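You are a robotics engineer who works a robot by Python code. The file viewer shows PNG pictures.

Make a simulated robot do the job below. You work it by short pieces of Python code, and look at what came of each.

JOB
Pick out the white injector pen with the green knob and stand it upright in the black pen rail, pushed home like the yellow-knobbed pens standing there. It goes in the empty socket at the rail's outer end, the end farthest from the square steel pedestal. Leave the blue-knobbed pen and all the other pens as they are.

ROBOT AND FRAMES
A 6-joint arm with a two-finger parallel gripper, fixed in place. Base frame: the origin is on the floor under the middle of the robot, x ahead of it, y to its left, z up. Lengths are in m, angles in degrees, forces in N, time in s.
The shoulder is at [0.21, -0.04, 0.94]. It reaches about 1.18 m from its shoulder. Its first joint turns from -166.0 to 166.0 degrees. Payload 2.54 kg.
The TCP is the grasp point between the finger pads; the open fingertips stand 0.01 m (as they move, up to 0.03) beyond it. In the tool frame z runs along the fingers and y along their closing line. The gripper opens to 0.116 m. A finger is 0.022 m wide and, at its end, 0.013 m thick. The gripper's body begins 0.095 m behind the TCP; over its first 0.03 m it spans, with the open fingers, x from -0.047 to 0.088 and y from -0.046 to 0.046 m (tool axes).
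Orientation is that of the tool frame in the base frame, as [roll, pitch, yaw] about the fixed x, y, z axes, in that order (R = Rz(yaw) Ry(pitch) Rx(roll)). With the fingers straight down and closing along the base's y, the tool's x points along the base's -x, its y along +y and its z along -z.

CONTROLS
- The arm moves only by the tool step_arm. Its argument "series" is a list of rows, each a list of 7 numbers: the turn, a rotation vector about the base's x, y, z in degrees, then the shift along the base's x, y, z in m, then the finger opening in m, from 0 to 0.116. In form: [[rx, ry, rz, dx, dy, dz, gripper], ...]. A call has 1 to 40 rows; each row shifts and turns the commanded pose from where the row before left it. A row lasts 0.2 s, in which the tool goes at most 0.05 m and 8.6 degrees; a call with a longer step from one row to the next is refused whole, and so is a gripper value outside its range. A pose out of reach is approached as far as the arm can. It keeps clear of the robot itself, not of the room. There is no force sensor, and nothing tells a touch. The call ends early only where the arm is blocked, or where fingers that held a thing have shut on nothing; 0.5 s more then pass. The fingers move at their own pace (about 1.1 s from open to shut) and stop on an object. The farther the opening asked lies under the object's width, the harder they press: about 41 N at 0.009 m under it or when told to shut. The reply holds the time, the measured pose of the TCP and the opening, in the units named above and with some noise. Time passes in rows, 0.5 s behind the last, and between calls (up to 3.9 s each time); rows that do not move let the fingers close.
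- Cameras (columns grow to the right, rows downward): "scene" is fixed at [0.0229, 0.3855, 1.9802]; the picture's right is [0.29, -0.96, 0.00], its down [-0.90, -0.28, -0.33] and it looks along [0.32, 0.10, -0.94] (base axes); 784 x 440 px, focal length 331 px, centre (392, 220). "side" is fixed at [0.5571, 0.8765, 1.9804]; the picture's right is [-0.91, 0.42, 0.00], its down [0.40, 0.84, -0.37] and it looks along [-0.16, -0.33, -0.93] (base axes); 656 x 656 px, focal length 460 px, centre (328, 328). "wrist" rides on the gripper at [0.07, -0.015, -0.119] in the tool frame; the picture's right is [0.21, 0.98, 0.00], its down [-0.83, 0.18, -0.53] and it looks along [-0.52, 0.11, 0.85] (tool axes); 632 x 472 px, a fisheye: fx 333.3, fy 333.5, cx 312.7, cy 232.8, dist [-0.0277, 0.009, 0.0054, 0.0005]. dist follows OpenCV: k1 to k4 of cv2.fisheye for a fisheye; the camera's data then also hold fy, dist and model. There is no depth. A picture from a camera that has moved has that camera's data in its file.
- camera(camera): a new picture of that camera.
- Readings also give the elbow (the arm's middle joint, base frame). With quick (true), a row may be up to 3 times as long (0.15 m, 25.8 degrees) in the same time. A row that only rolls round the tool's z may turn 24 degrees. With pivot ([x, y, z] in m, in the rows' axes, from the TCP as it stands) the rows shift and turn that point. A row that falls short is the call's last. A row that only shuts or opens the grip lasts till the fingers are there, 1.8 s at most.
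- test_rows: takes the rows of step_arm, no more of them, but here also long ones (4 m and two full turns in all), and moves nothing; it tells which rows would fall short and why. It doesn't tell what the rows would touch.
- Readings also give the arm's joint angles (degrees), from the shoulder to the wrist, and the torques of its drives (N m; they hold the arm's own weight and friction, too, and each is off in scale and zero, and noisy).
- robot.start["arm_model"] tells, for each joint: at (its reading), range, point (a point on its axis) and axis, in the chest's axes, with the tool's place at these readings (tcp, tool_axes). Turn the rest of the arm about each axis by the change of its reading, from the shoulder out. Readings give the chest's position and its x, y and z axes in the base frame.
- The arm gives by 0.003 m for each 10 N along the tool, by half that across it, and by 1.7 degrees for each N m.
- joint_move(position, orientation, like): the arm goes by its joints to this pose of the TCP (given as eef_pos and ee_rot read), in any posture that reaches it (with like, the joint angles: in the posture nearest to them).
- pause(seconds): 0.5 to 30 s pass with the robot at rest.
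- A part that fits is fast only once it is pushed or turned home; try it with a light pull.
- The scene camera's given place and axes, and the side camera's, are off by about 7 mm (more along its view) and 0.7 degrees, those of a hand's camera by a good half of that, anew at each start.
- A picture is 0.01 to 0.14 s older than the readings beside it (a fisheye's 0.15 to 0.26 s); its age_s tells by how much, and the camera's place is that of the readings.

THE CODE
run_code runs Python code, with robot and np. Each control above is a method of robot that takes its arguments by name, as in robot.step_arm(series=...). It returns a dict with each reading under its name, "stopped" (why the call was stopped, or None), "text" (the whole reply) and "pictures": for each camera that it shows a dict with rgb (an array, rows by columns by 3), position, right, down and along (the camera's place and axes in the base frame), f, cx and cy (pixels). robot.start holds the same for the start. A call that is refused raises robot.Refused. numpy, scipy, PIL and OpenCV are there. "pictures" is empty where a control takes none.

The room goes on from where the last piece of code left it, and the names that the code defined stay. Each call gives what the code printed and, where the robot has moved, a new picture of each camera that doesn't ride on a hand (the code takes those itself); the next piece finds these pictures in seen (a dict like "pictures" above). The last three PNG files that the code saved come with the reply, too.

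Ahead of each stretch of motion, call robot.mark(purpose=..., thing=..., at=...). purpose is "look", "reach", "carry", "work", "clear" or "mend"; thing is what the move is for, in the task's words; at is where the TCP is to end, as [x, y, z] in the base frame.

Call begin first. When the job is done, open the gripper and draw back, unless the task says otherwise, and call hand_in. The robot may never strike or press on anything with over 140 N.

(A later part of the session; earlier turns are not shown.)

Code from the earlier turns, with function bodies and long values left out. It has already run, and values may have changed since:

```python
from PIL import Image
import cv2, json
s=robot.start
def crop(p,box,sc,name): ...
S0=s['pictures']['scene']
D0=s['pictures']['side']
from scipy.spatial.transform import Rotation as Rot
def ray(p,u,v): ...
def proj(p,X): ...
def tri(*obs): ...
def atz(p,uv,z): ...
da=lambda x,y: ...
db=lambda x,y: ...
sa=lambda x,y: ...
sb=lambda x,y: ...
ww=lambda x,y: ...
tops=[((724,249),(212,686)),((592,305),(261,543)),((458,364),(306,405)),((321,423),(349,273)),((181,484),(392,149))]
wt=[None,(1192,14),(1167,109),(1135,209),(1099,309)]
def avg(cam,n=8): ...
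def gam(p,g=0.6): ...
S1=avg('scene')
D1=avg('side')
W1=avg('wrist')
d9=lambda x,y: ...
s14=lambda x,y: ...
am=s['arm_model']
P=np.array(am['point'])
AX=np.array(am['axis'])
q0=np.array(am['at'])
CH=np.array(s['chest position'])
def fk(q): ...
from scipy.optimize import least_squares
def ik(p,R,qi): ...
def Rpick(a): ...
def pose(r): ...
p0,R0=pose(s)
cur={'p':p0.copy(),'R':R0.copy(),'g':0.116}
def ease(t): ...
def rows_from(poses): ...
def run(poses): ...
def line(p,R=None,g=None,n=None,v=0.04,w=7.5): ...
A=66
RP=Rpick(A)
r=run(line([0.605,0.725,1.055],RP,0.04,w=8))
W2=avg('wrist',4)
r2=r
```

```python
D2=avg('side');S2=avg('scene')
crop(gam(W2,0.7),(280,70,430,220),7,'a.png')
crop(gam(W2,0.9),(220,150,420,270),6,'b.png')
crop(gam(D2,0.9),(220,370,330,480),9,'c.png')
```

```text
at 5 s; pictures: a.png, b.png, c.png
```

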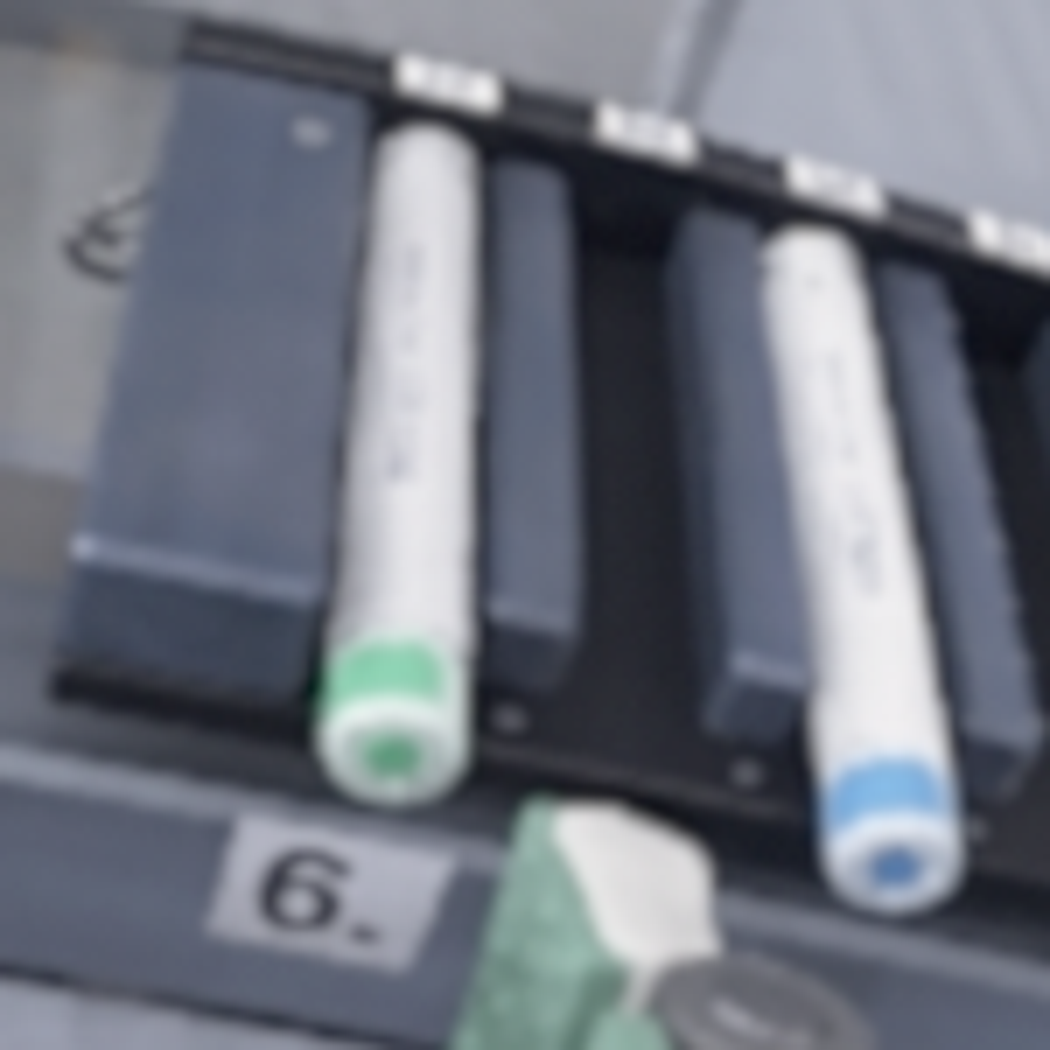

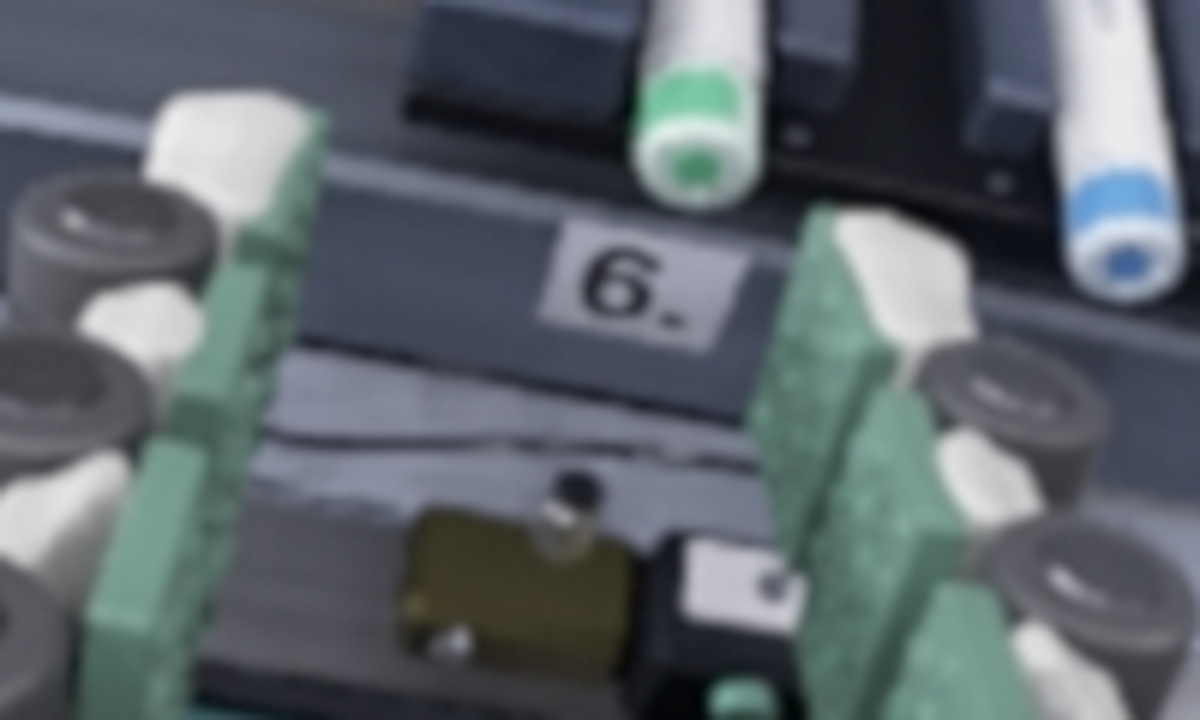

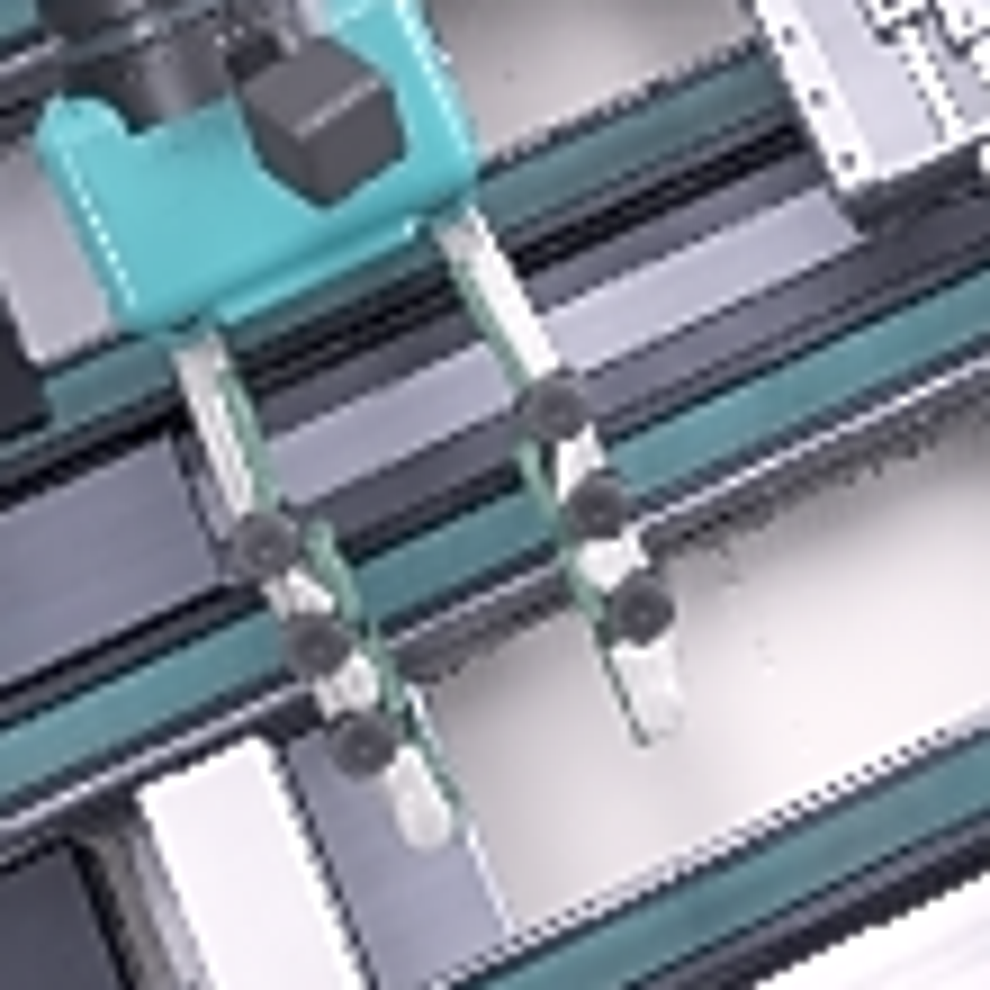

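```python
def intool(W,r):
    p,R=pose(r);T=dict(W)
    T['position']=R.T@(W['position']-p)
    for k in('right','down','along'):T[k]=R.T@W[k]
    return T
def atax(p,uv,ax,val):
    o,d=ray(p,*uv);return o+d*(val-o[ax])/d[ax]
T2=intool(W2,r2);print(T2['position'],T2['right'],T2['down'],T2['along'])
o=-0.5
b6=lambda x,y:(220+x/6+o,150+y/6+o); a7=lambda x,y:(280+x/7+o,70+y/7+o)
for n,uv,y in [('L tip top',(330,113),-.02),('R tip top',(812,207),.02),('R tip bottom',(748,415),.02),('R pad base top',(872,350),.02),('R pad base bottom',(795,565),.02),('L pad base top',(278,238),-.02)]:
    print(n,atax(T2,b6(*uv),1,y),atax(T2,b6(*uv),0,0.011 if 'top' in n else -0.011))
T1=intool(W1,s)
for n,uv,y in [('L tip top',(374,347),-.058),('R tip top',(872,438),.058),('R tip bottom',(838,510),.058),('L tip bottom',(372,422),-.058)]:
    print(n,atax(T1,(uv[0]/2+o,uv[1]/2+o),1,y),atax(T1,(uv[0]/2+o,uv[1]/2+o),0,0.011 if 'top' in n else -0.011))
TD=intool(D2,r2)
c9=lambda x,y:(220+x/9,370+y/9)
print('side tips',atax(TD,c9(645,742),0,0.011),atax(TD,c9(463,828),0,0.011))
print('knob end',tri((W2,a7(392,757)),(D0,d9(422,138))))
print('screw',tri((W2,a7(310,130)),(D0,da(651,574))),tri((W2,a7(310,130)),(D0,da(651,574)),(S0,sa(203,528))))
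print('plate screw',tri((W2,a7(510,718)),(D0,d9(386,263))),tri((W2,a7(746,772)),(D0,d9(240,340))))
print('block c',tri((W2,a7(320,594)),(D0,d9(497,180))),tri((W2,a7(76,547)),(D0,d9(634,118))))
print('lab',tri((W2,a7(448,82)),(D0,da(618,686))),tri((W2,a7(834,186)),(D0,da(409,801))))
```

```text
[ 0.0704 -0.0146 -0.1183] [ 0.2138  0.9769 -0.    ] [-0.8262  0.1808 -0.5334] [-0.5212  0.1141  0.8458]
L tip top [ 0.0116 -0.02    0.0276] [ 0.011  -0.0201  0.029 ]
R tip top [0.01   0.02   0.0321] [0.011  0.0195 0.0297]
R tip bottom [-0.0105  0.02    0.0325] [-0.011   0.0202  0.0335]
R pad base top [0.0128 0.02   0.0018] [0.011  0.0211 0.0056]
R pad base bottom [-0.0062  0.02    0.003 ] [-0.011   0.0222  0.0107]
L pad base top [ 0.0213 -0.02   -0.0165] [ 0.011  -0.0211  0.0049]
L tip top [ 0.0096 -0.058   0.0095] [ 0.011  -0.0571  0.0066]
R tip top [0.0085 0.058  0.0157] [0.011  0.055  0.0102]
R tip bottom [-0.0138  0.058   0.0164] [-0.011   0.0555  0.0119]
L tip bottom [-0.0093 -0.058   0.01  ] [-0.011  -0.0589  0.0127]
side tips [ 0.011  -0.0281  0.0244] [0.011  0.0146 0.024 ]
knob end (array([0.6315, 0.8532, 0.9555]), [0.0028, 0.0028])
screw (array([0.6095, 0.9845, 0.9653]), [0.0027, 0.0027]) (array([0.6087, 0.9867, 0.9639]), [0.0037, 0.0026, 0.0028])
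plate screw (array([0.6498, 0.8738, 0.9471]), [0.0025, 0.0025]) (array([0.6855, 0.8743, 0.9468]), [0.0018, 0.0018])
block c (array([0.6188, 0.8689, 0.9662]), [0.0026, 0.0026]) (array([0.5861, 0.8705, 0.964 ]), [0.0034, 0.0034])
lab (array([0.6323, 1.0086, 0.9674]), [0.0024, 0.0024]) (array([0.7049, 1.0092, 0.9671]), [0.0016, 0.0016])
at 5 s; pictures: none, as the robot has not moved
```

```python
robot.mark(purpose='reach',thing='white injector pen with the green knob',at=[0.634,0.838,0.961])
r=run(line([0.634,0.798,0.979],RP,0.034,v=0.035))
W3=avg('wrist',6);r3=r
crop(W3,(0,0,632,472),2,'c.png')
crop(gam(W3,0.7),(220,60,420,240),6,'a.png')
```

```text
time: 6.5
eef_pos: [0.6346, 0.7986, 0.9793]
ee_rot: [-179.6, -66.0, 89.4]
grip_width: 0.0344
joint angles: [-55.4, 42.0, 0.0, 118.5, 51.8, 41.2, 120.8]
joint torques: [-0.67, -38.24, 0.46, -15.75, 0.7, -0.93, 0.28]
elbow: [0.378, 0.2025, 1.2723]
joints allow a turn about the tool's z of: [50.0, -290.0]
chest position: [0.2102, 0.0016, 0.9382]
chest axes: [[1.0, -0.0001, -0.0008], [0.0001, 1.0, -0.0018], [0.0008, 0.0018, 1.0]]
stopped None cmd [0.634 0.798 0.979]
at 6 s; pictures: scene, side, c.png, a.png
```

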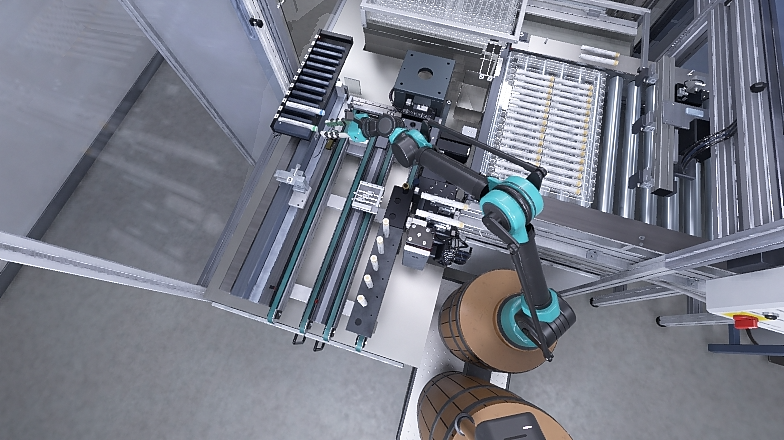

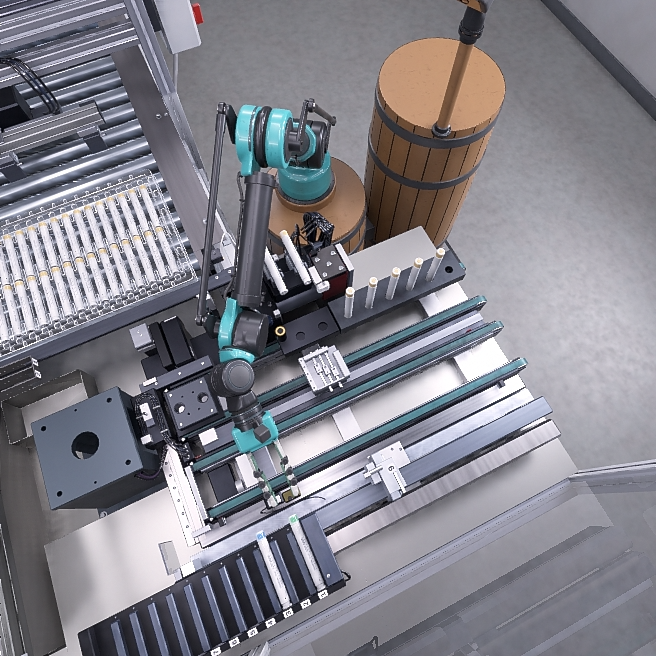

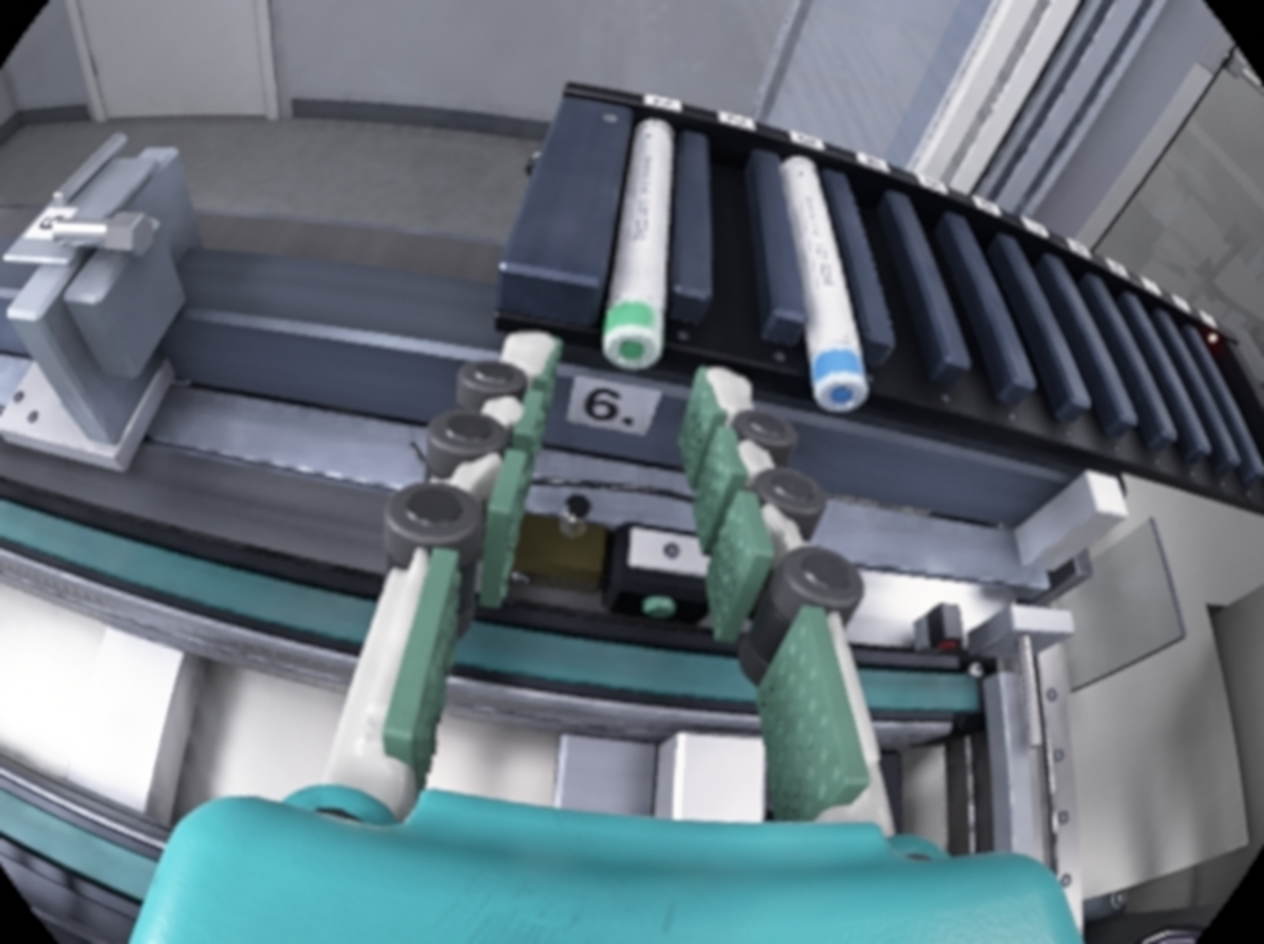

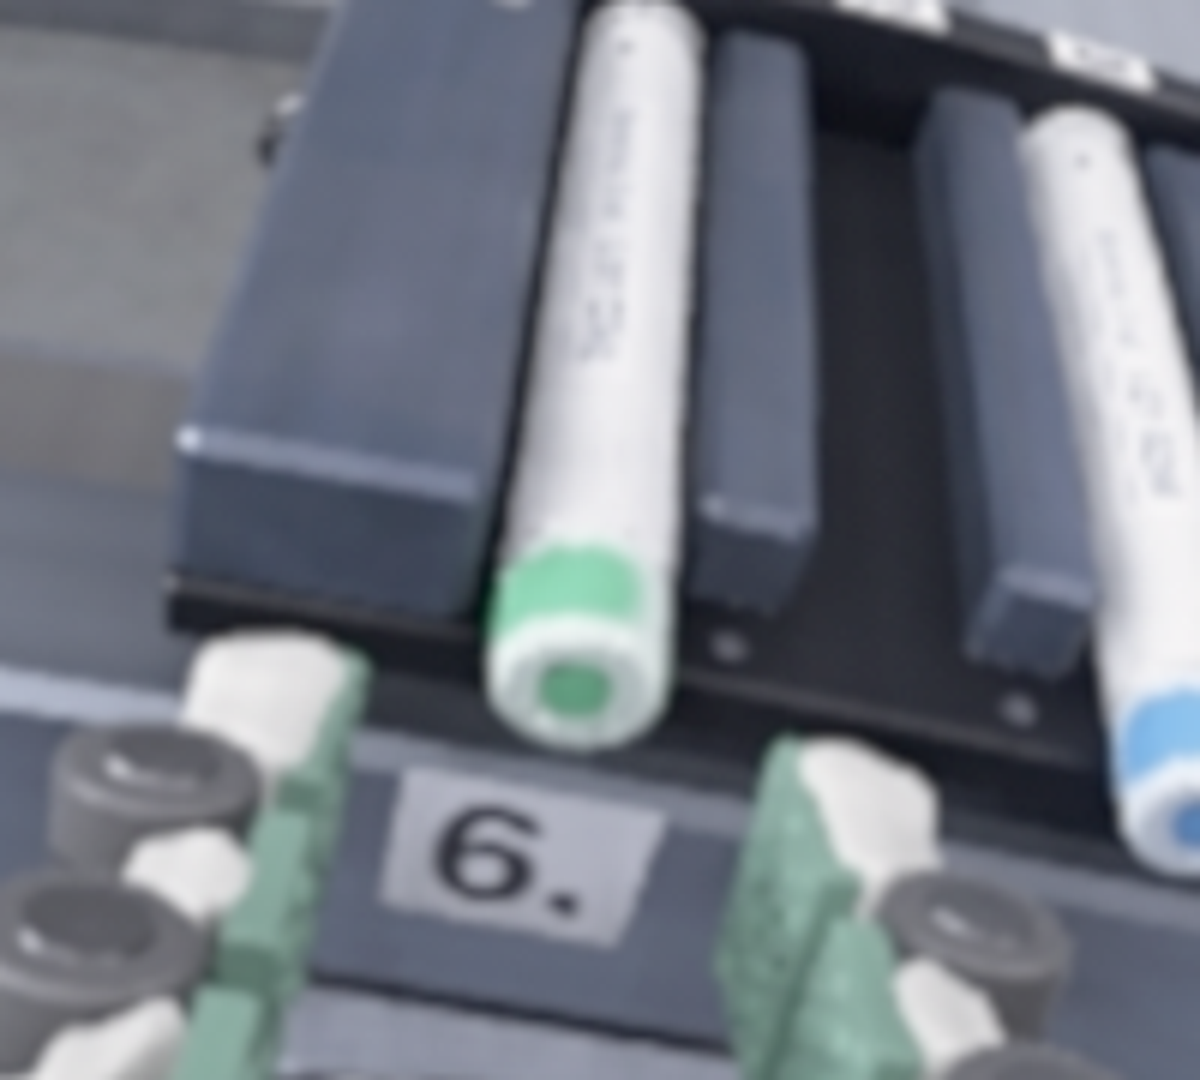

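```python
D3=avg('side');S3=avg('scene')
crop(gam(D3,0.9),(245,460,325,540),12,'a.png')
crop(gam(S3,0.9),(295,105,365,155),14,'b.png')
crop(gam(W3,0.7),(270,30,450,220),6,'c.png')
a6=lambda x,y:(220+x/6+o,60+y/6+o)
print('knob',tri((W2,a7(392,757)),(W3,a6(574,688))))
print('screw',tri((W2,a7(510,718)),(W3,a6(729,645))),tri((W2,a7(746,772)),(W3,a6(1018,709))))
print('block',tri((W2,a7(84,547)),(W3,a6(189,437))))
print(np.mean([robot.pause.__doc__ is None]))
```

```text
knob (array([0.6393, 0.8759, 0.9313]), [0.0006, 0.0006])
screw (array([0.6617, 0.9085, 0.9121]), [0.0009, 0.0009]) (array([0.7132, 0.9341, 0.8878]), [0.0008, 0.0008])
block (array([0.5903, 0.8971, 0.9395]), [0.0007, 0.0007])
1.0
at 6 s; pictures: a.png, b.png, c.png
```

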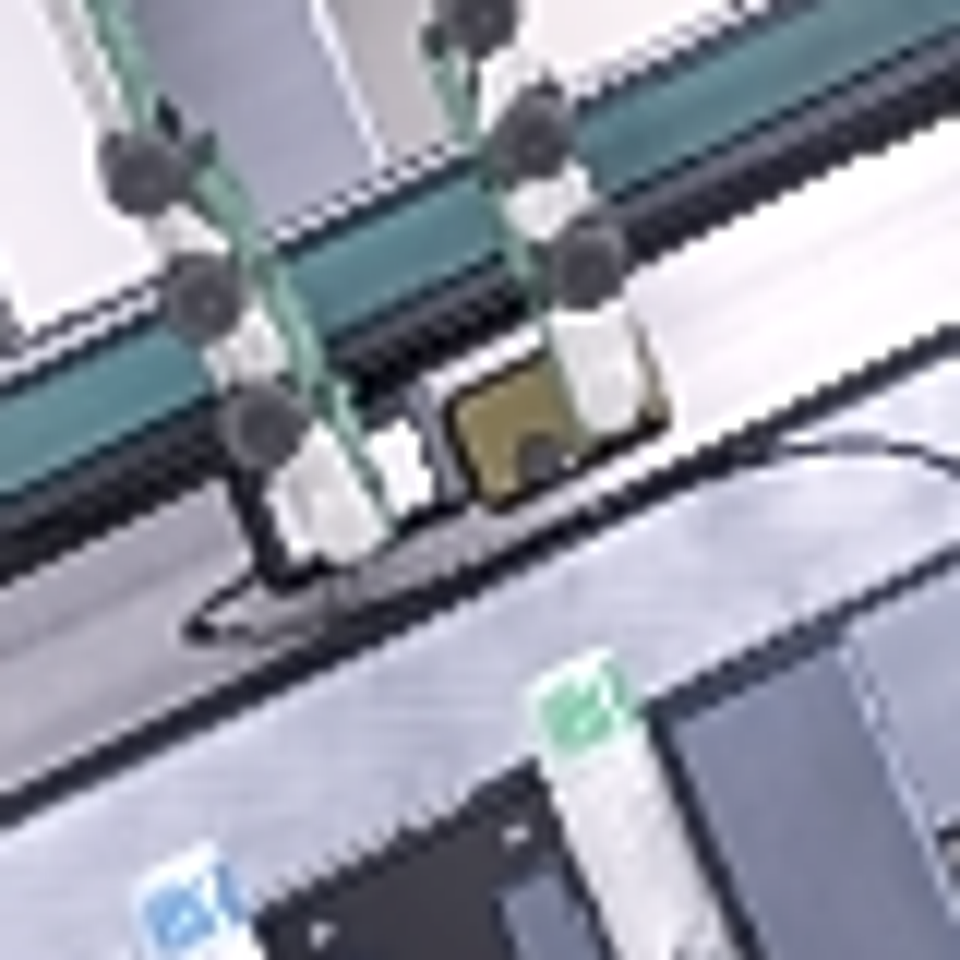

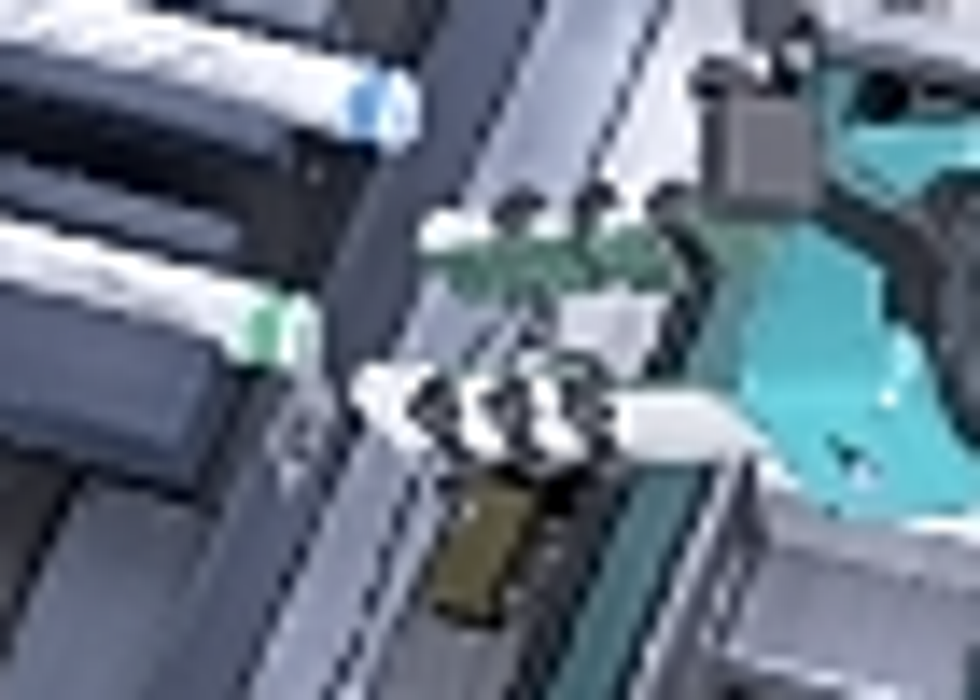

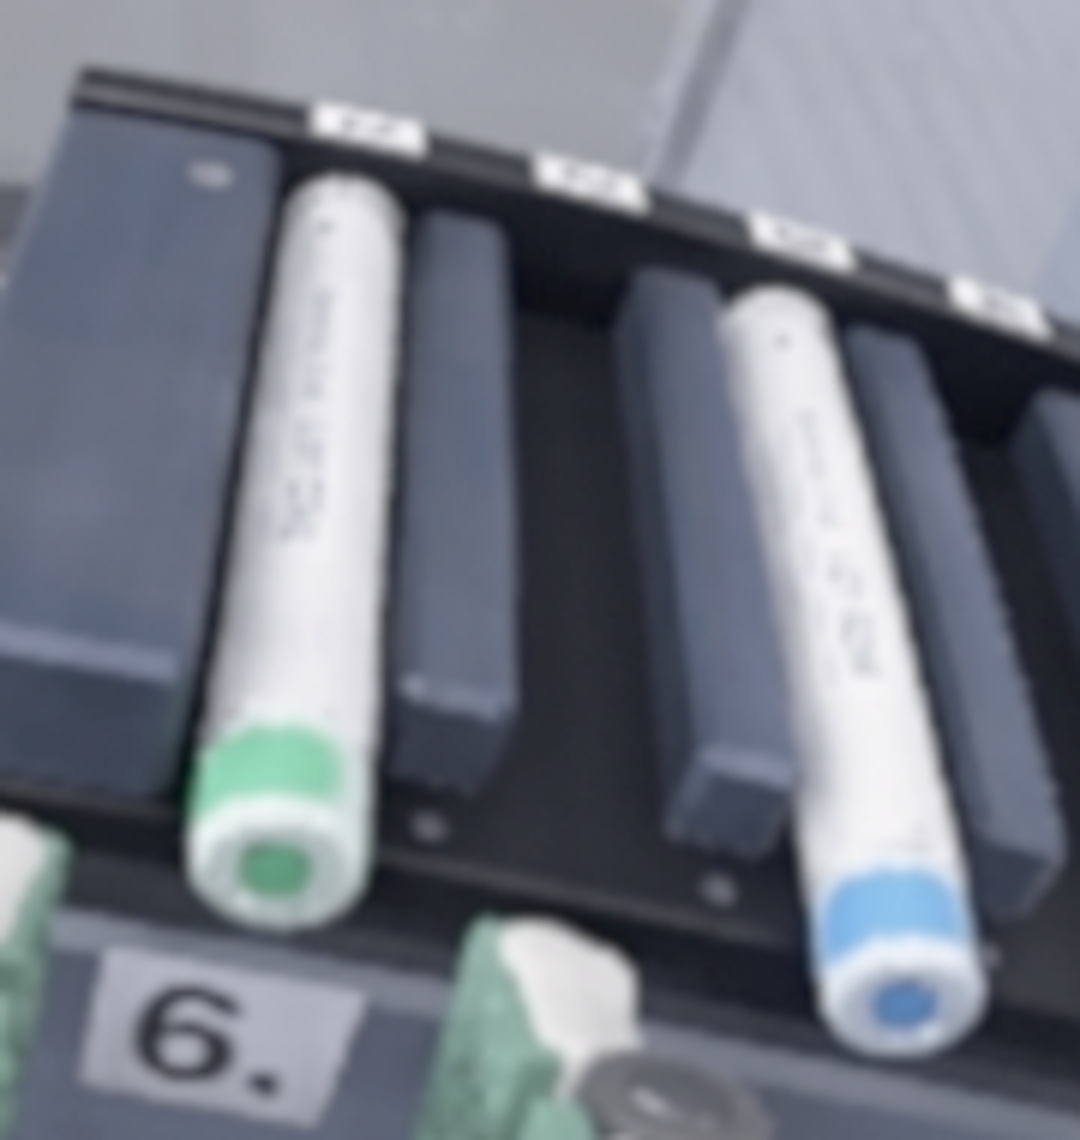

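```python
d12=lambda x,y:(245+x/12,460+y/12); s14b=lambda x,y:(295+x/14,105+y/14); c6=lambda x,y:(270+x/6+o,30+y/6+o); w2=lambda x,y:(x/2+o,y/2+o)
WV={'W1':(W1,s),'W2':(W2,r2),'W3':(W3,r3)}
OBS={
 'gknob':[('W2',a7(392,757)),('W3',a6(574,688)),('D',d9(422,138)),('S',s14(722,543)),('W1',(520+34.5+o,275+37.7+o))],
 'bknob':[('W2',a7(895,866)),('W3',c6(905,1001)),('D',d9(130,284)),('S',s14(822,323))],
 'screw':[('W2',a7(310,130)),('W3',c6(209,174)),('D',d9(751,683)),('S',s14(213,460))],
 'ps1':[('W2',a7(510,718)),('W3',a6(729,645)),('D',d9(386,263))],
 'ps2':[('W2',a7(746,772)),('W3',a6(1018,709)),('D',d9(240,340)),('S',s14(735,382))],
 'lab1':[('W2',a7(448,82)),('W3',c6(368,128)),('D',da(618,686)),('S',sa(163,458)),('W1',(520+72.3+o,275+44.3+o))],
 'lab2':[('W2',a7(645,132)),('W3',c6(590,182)),('D',da(515,742)),('S',sa(203,380)),('W1',(520+63.8+o,275+54.8+o))],
 'lab3':[('W2',a7(834,186)),('W3',c6(800,241)),('D',da(409,801)),('S',sa(243,302)),('W1',(520+55.4+o,275+65+o))],
 'blk2':[('W2',a7(84,547)),('W3',a6(189,437)),('D',d9(632,122))],
 'led':[('W2',w2(688,535)),('W3',w2(659,606)),('D',da(314,78)),('S',sa(772,657))],
 'hole':[('D',db(773,357)),('S',sb(198,853))],
 'fx1':[('W1',w2(803,679)),('D',(181,408)),('S',(180+698/3,373/3))],
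 'm1':[('W1',w2(883,176)),('D',db(78,258)),('S',sb(661,299))],
 'm2':[('W1',w2(908,228)),('D',db(54,323)),('S',sb(624,243))],
 'm3':[('W1',w2(957,203)),('D',db(126,347)),('S',sb(561,272))],
}
for i,((a,b),c) in enumerate(zip(tops,wt)):
    OBS['top%d'%i]=[('D',db(*a)),('S',sb(*b))]+([('W1',w2(*c))] if c else [])
# finger features: (view of the arm, kind, side, camera, uv)
FO=[('W2','tip',-1,'W2',b6(330,113)),('W2','tip',1,'W2',b6(812,207)),('W2','kn',-1,'W2',b6(110,212)),('W2','kn',1,'W2',b6(1015,390)),
('W2','tip',-1,'D',c9(645,742)),('W2','tip',1,'D',c9(463,828)),('W2','kn',-1,'D',c9(643,607)),('W2','kn',1,'D',c9(363,745)),
('W3','tip',-1,'W3',a6(372,657)),('W3','tip',1,'W3',a6(778,737)),('W3','kn',-1,'W3',a6(157,762)),('W3','kn',1,'W3',a6(975,920)),
('W3','tip',-1,'D',d12(578,447)),('W3','tip',1,'D',d12(395,533)),('W3','kn',-1,'D',d12(588,264)),('W3','kn',1,'D',d12(262,428)),
('W3','tip',1,'S',s14b(422,258)),('W3','kn',1,'S',s14b(520,205)),('W3','kn',-1,'S',s14b(435,400)),
('W1','tip',-1,'W1',w2(375,347)),('W1','tip',1,'W1',w2(871,438)),('W1','kn',-1,'W1',w2(278,384)),('W1','kn',1,'W1',w2(953,505))]
def pert(p,d,local=False):
    q={k:v for k,v in p.items() if k!='rgb'};C=np.array([p['right'],p['down'],p['along']]).T
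    C2=C@Rot.from_rotvec(d[3:]).as_matrix();q['position']=p['position']+C@d[:3]
    q['right'],q['down'],q['along']=C2.T;return q
def BA(verbose=True):
    names=list(OBS);wv=list(WV);base={'S':S0,'D':D0,**{k:WV[k][0] for k in wv}}
    X0=np.array([tri(*[(base[c],uv) for c,uv in OBS[n]])[0] for n in names])
    def unpack(x):
        cams={'S':pert(S0,x[0:6]),'D':pert(D0,x[6:12])};tp={}
        for i,k in enumerate(wv):
            p,R=pose(WV[k][1]);T=pert(intool(*WV[k]),x[12:18]);e=x[24+6*i:30+6*i]
            p=p+e[:3];R=Rot.from_rotvec(e[3:]).as_matrix()@R;tp[k]=(p,R)
            T['position']=p+R@T['position']
            for a in('right','down','along'):T[a]=R@T[a]
            cams[k]=T
        return cams,tp,x[24+6*len(wv):].reshape(-1,3)
    def f(x):
        cams,tp,X=unpack(x);res=[]
        for n,Xn in zip(names,X):
            for c,uv in OBS[n]: res+=list((proj(cams[c],Xn)-uv)/(0.5 if c[0]=='W' else 0.35))
        for v,kind,sd,c,uv in FO:
            g=WV[v][1]['grip_width'];m=np.array([0.011,0,0.03])+x[18:21] if kind=='tip' else np.array([0.013,0.011,0.003])+x[21:24]
            Xn=tp[v][0]+tp[v][1]@np.array([m[0],sd*(g/2+m[1]),m[2]-(0.02 if g>0.1 else 0)])
            res+=list((proj(cams[c],Xn)-uv)/(1.5 if c[0]=='W' else 0.6))
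        sg=np.r_[[.005,.005,.008],[.009]*3,[.005,.005,.008],[.009]*3,[.003]*3,[.005]*3,[.001,.0005,.001],[.004]*3,np.tile([.0004]*3+[.0015]*3,len(wv))]
        return np.r_[res,x[:len(sg)]/sg]
    sol=least_squares(f,np.r_[np.zeros(24+6*len(wv)),X0.ravel()],x_scale=0.001,loss='soft_l1')
    cams,tp,X=unpack(sol.x);cov=np.linalg.inv(sol.jac.T@sol.jac);sd=np.sqrt(np.diag(cov))[24+6*len(wv):].reshape(-1,3)
    if verbose:
        print('cost',sol.cost,len(sol.fun));print(sol.x[:24+6*len(wv)].reshape(-1,6))
        for n,a,b in zip(names,X,sd):print(n,a,b,[(c,round(float(np.linalg.norm(proj(cams[c],a)-uv)),1)) for c,uv in OBS[n]])
    return cams,dict(zip(names,X)),sol.x
cams,PT,xs=BA()
```

```text
cost 38.458095654861935 228
[[ 0.0022  0.0042  0.0001  0.006  -0.0018  0.0053]
 [ 0.0043 -0.0017 -0.0039 -0.0107 -0.006   0.0063]
 [ 0.0002  0.0011 -0.007  -0.0005  0.002   0.0071]
 [-0.0005  0.0005  0.0002 -0.0024  0.0026  0.0007]
 [ 0.     -0.      0.0001  0.0002  0.0003  0.    ]
 [ 0.0002  0.0004 -0.0011 -0.0046 -0.     -0.0004]
 [-0.0002 -0.0004  0.0005  0.0018  0.0003  0.0001]]
gknob [0.6381 0.8613 0.9459] [0.0006 0.0015 0.0016] [('W2', 0.3), ('W3', 0.2), ('D', 0.2), ('S', 0.4), ('W1', 0.2)]
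bknob [0.7115 0.8608 0.9466] [0.0008 0.0014 0.0016] [('W2', 0.9), ('W3', 0.1), ('D', 0.2), ('S', 0.4)]
screw [0.6158 0.9942 0.9589] [0.0008 0.0017 0.0018] [('W2', 0.8), ('W3', 0.3), ('D', 0.1), ('S', 0.1)]
ps1 [0.6571 0.8821 0.9371] [0.0006 0.0015 0.0017] [('W2', 0.1), ('W3', 0.1), ('D', 0.1)]
ps2 [0.694  0.8827 0.9363] [0.0007 0.0015 0.0017] [('W2', 0.4), ('W3', 0.2), ('D', 0.1), ('S', 0.3)]
lab1 [0.639  1.0183 0.9616] [0.0008 0.0017 0.0018] [('W2', 0.5), ('W3', 0.3), ('D', 0.1), ('S', 0.1), ('W1', 0.1)]
lab2 [0.6761 1.0184 0.9614] [0.0009 0.0018 0.0018] [('W2', 0.4), ('W3', 0.2), ('D', 0.0), ('S', 0.1), ('W1', 0.1)]
lab3 [0.7134 1.0189 0.9611] [0.0009 0.0018 0.0017] [('W2', 0.2), ('W3', 0.3), ('D', 0.1), ('S', 0.2), ('W1', 0.0)]
blk2 [0.5921 0.8792 0.9558] [0.0006 0.0015 0.0017] [('W2', 0.6), ('W3', 0.5), ('D', 0.2)]
led [0.6634 0.7993 0.8914] [0.0008 0.0014 0.0026] [('W2', 1.8), ('W3', 0.4), ('D', 0.1), ('S', 0.3)]
hole [0.0374 0.4976 0.932 ] [0.0017 0.0019 0.0037] [('D', 0.1), ('S', 0.1)]
fx1 [0.7834 0.5336 0.9089] [0.0015 0.0012 0.0022] [('W1', 0.4), ('D', 0.4), ('S', 0.3)]
m1 [0.3077 0.3711 1.0207] [0.0011 0.0011 0.0024] [('W1', 0.2), ('D', 0.1), ('S', 0.2)]
m2 [0.3289 0.3933 1.0201] [0.0011 0.0011 0.0022] [('W1', 0.1), ('D', 0.1), ('S', 0.3)]
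m3 [0.3073 0.4157 1.0208] [0.0011 0.0012 0.0022] [('W1', 0.4), ('D', 0.4), ('S', 0.2)]
top0 [0.0953 0.4975 1.0647] [0.0014 0.0017 0.0029] [('D', 0.1), ('S', 0.2)]
top1 [0.1532 0.4969 1.0642] [0.0012 0.0015 0.0021] [('D', 0.3), ('S', 0.1), ('W1', 0.3)]
top2 [0.2104 0.4967 1.0641] [0.0011 0.0014 0.002 ] [('D', 0.1), ('S', 0.3), ('W1', 0.1)]
top3 [0.2684 0.4965 1.0641] [0.001  0.0013 0.002 ] [('D', 0.3), ('S', 0.3), ('W1', 0.2)]
top4 [0.3262 0.4966 1.0648] [0.0009 0.0012 0.0018] [('D', 0.1), ('S', 0.2), ('W1', 0.2)]
at 6 s; pictures: none, as the robot has not moved
```

```python
C3=cams['W3']
for n,uv,z in [('blk bottom L',(178,573),.9368),('blk bottom R',(450,615),.9368),('plate edge L',(172,583),.9368),('plate edge R',(800,706),.9368),('blk top R',(475,487),.9558),('knob L',(487,665),.946),('knob R',(672,685),.946),('body L',(528,350),.946),('body R',(685,350),.946),('body L',(572,100),.946),('body R',(697,100),.946)]:
    print(n,atz(C3,a6(*uv),z))
for n,uv,z in [('knob end',(422,138),.946),('block c',(497,180),.956),('plate edge',(330,250),.937),('tip',(690,800),.946)]:
    print(n,atz(cams['D'],d9(*uv),z))
def overlay(img,cam,box,sc,curves,name,g=0.8):
    im=np.array(Image.fromarray(gam(img,g)).crop(box).resize((int((box[2]-box[0])*sc),int((box[3]-box[1])*sc)),Image.BICUBIC))
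    off=0.5 if cam.get('model')=='fisheye' else 0
    for pts,col in curves:
        uv=np.array([(proj(cam,X)+off-np.array(box[:2]))*sc for X in pts])
        cv2.polylines(im,[np.round(uv*16).astype(np.int32)],False,col,1,cv2.LINE_AA,4)
    Image.fromarray(im).save(name)
def circ(c,ax,r):
    ax=np.array(ax,float);ax/=np.linalg.norm(ax);u=np.cross(ax,[.31,.5,.81]);u/=np.linalg.norm(u);v=np.cross(ax,u)
    return [np.array(c)+r*(np.cos(t)*u+np.sin(t)*v) for t in np.linspace(0,2*np.pi,40)]
K=PT['gknob']
overlay(W3,C3,(240,30,420,220),6,[(circ(K+[0,d,0],[0,1,0],.009),(255,0,0)) for d in(0,0.015,0.08,0.15)],'a.png')
```

```text
blk bottom L [0.5927 0.8773 0.9368]
blk bottom R [0.6243 0.8782 0.9368]
plate edge L [0.5924 0.8755 0.9368]
plate edge R [0.6659 0.8746 0.9368]
blk top R [0.624  0.8791 0.9558]
knob L [0.6288 0.8623 0.946 ]
knob R [0.6488 0.8646 0.946 ]
body L [0.6281 0.9192 0.946 ]
body R [0.6481 0.9263 0.946 ]
body L [0.6287 0.9868 0.946 ]
body R [0.648  0.9955 0.946 ]
knob end [0.6378 0.8612 0.946 ]
block c [0.625  0.8769 0.956 ]
plate edge [0.6676 0.874  0.937 ]
tip [0.6388 1.0106 0.946 ]
at 6 s; pictures: a.png
```

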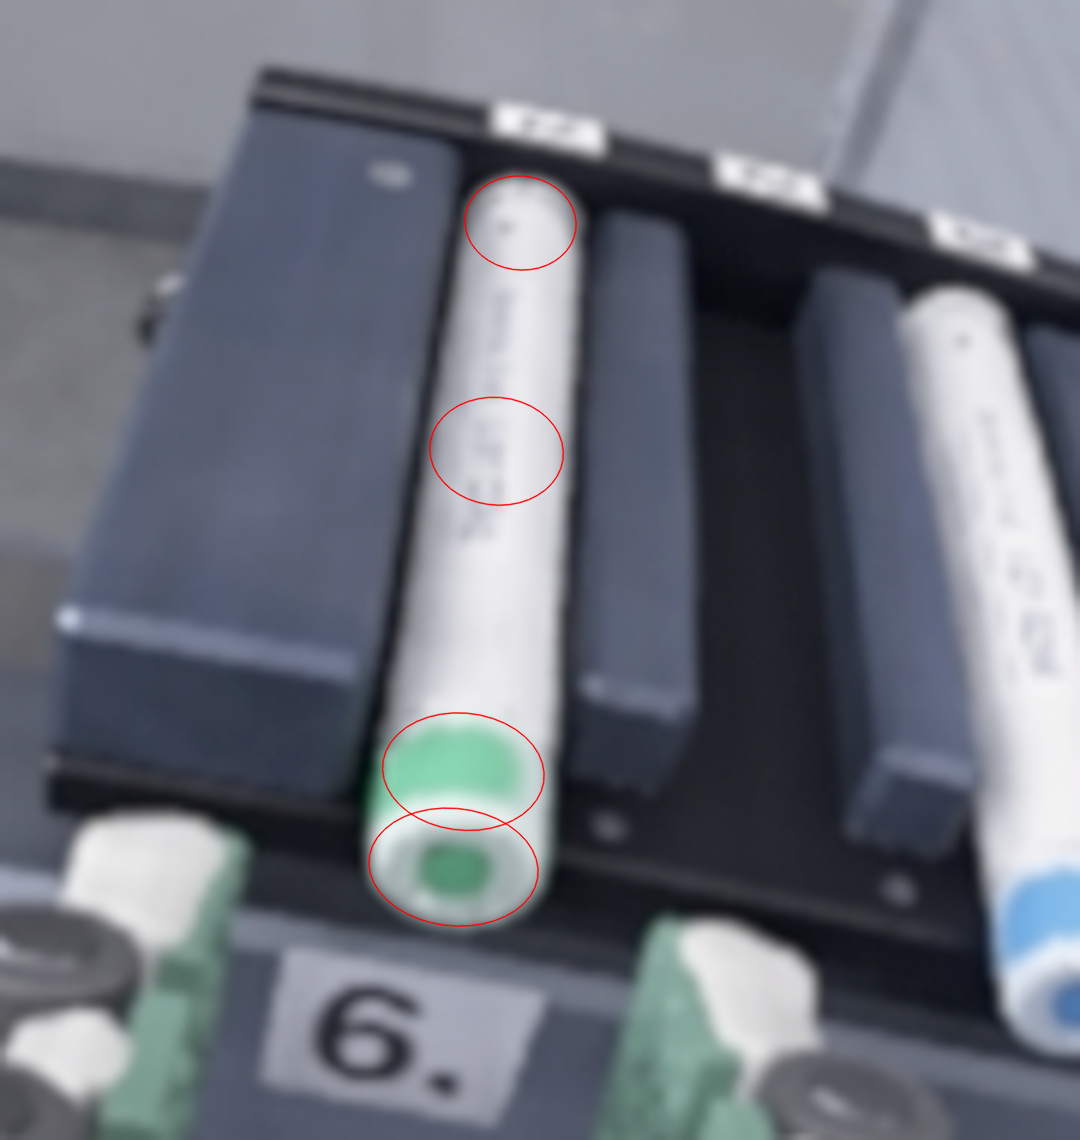

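```python
robot.mark(purpose='reach',thing='white injector pen with the green knob',at=[0.638,0.8437,0.9557])
r=run(line([0.638,0.8437,0.9557],RP,0.034,n=6))
W4=avg('wrist',6);r4=r;D4=avg('side');S4=avg('scene')
crop(gam(W4,0.7),(220,60,420,240),6,'a.png')
crop(gam(D4,0.9),(255,480,335,560),12,'b.png')
crop(gam(S4,0.9),(285,105,355,155),14,'c.png')
```

```text
time: 8.0
eef_pos: [0.6381, 0.8438, 0.9568]
ee_rot: [-179.6, -65.8, 89.5]
grip_width: 0.0344
joint angles: [-57.0, 48.2, 0.0, 116.7, 50.6, 39.9, 122.4]
joint torques: [-1.76, -40.55, 0.88, -16.33, 0.86, -0.96, 0.21]
elbow: [0.3891, 0.237, 1.2353]
joints allow a turn about the tool's z of: [50.0, -290.0]
chest position: [0.2102, 0.0015, 0.9382]
chest axes: [[1.0, -0.0001, -0.0008], [0.0001, 1.0, -0.0017], [0.0008, 0.0017, 1.0]]
stopped None cmd [0.638  0.8437 0.9557]
at 8 s; pictures: scene, side, a.png, b.png, c.png
```

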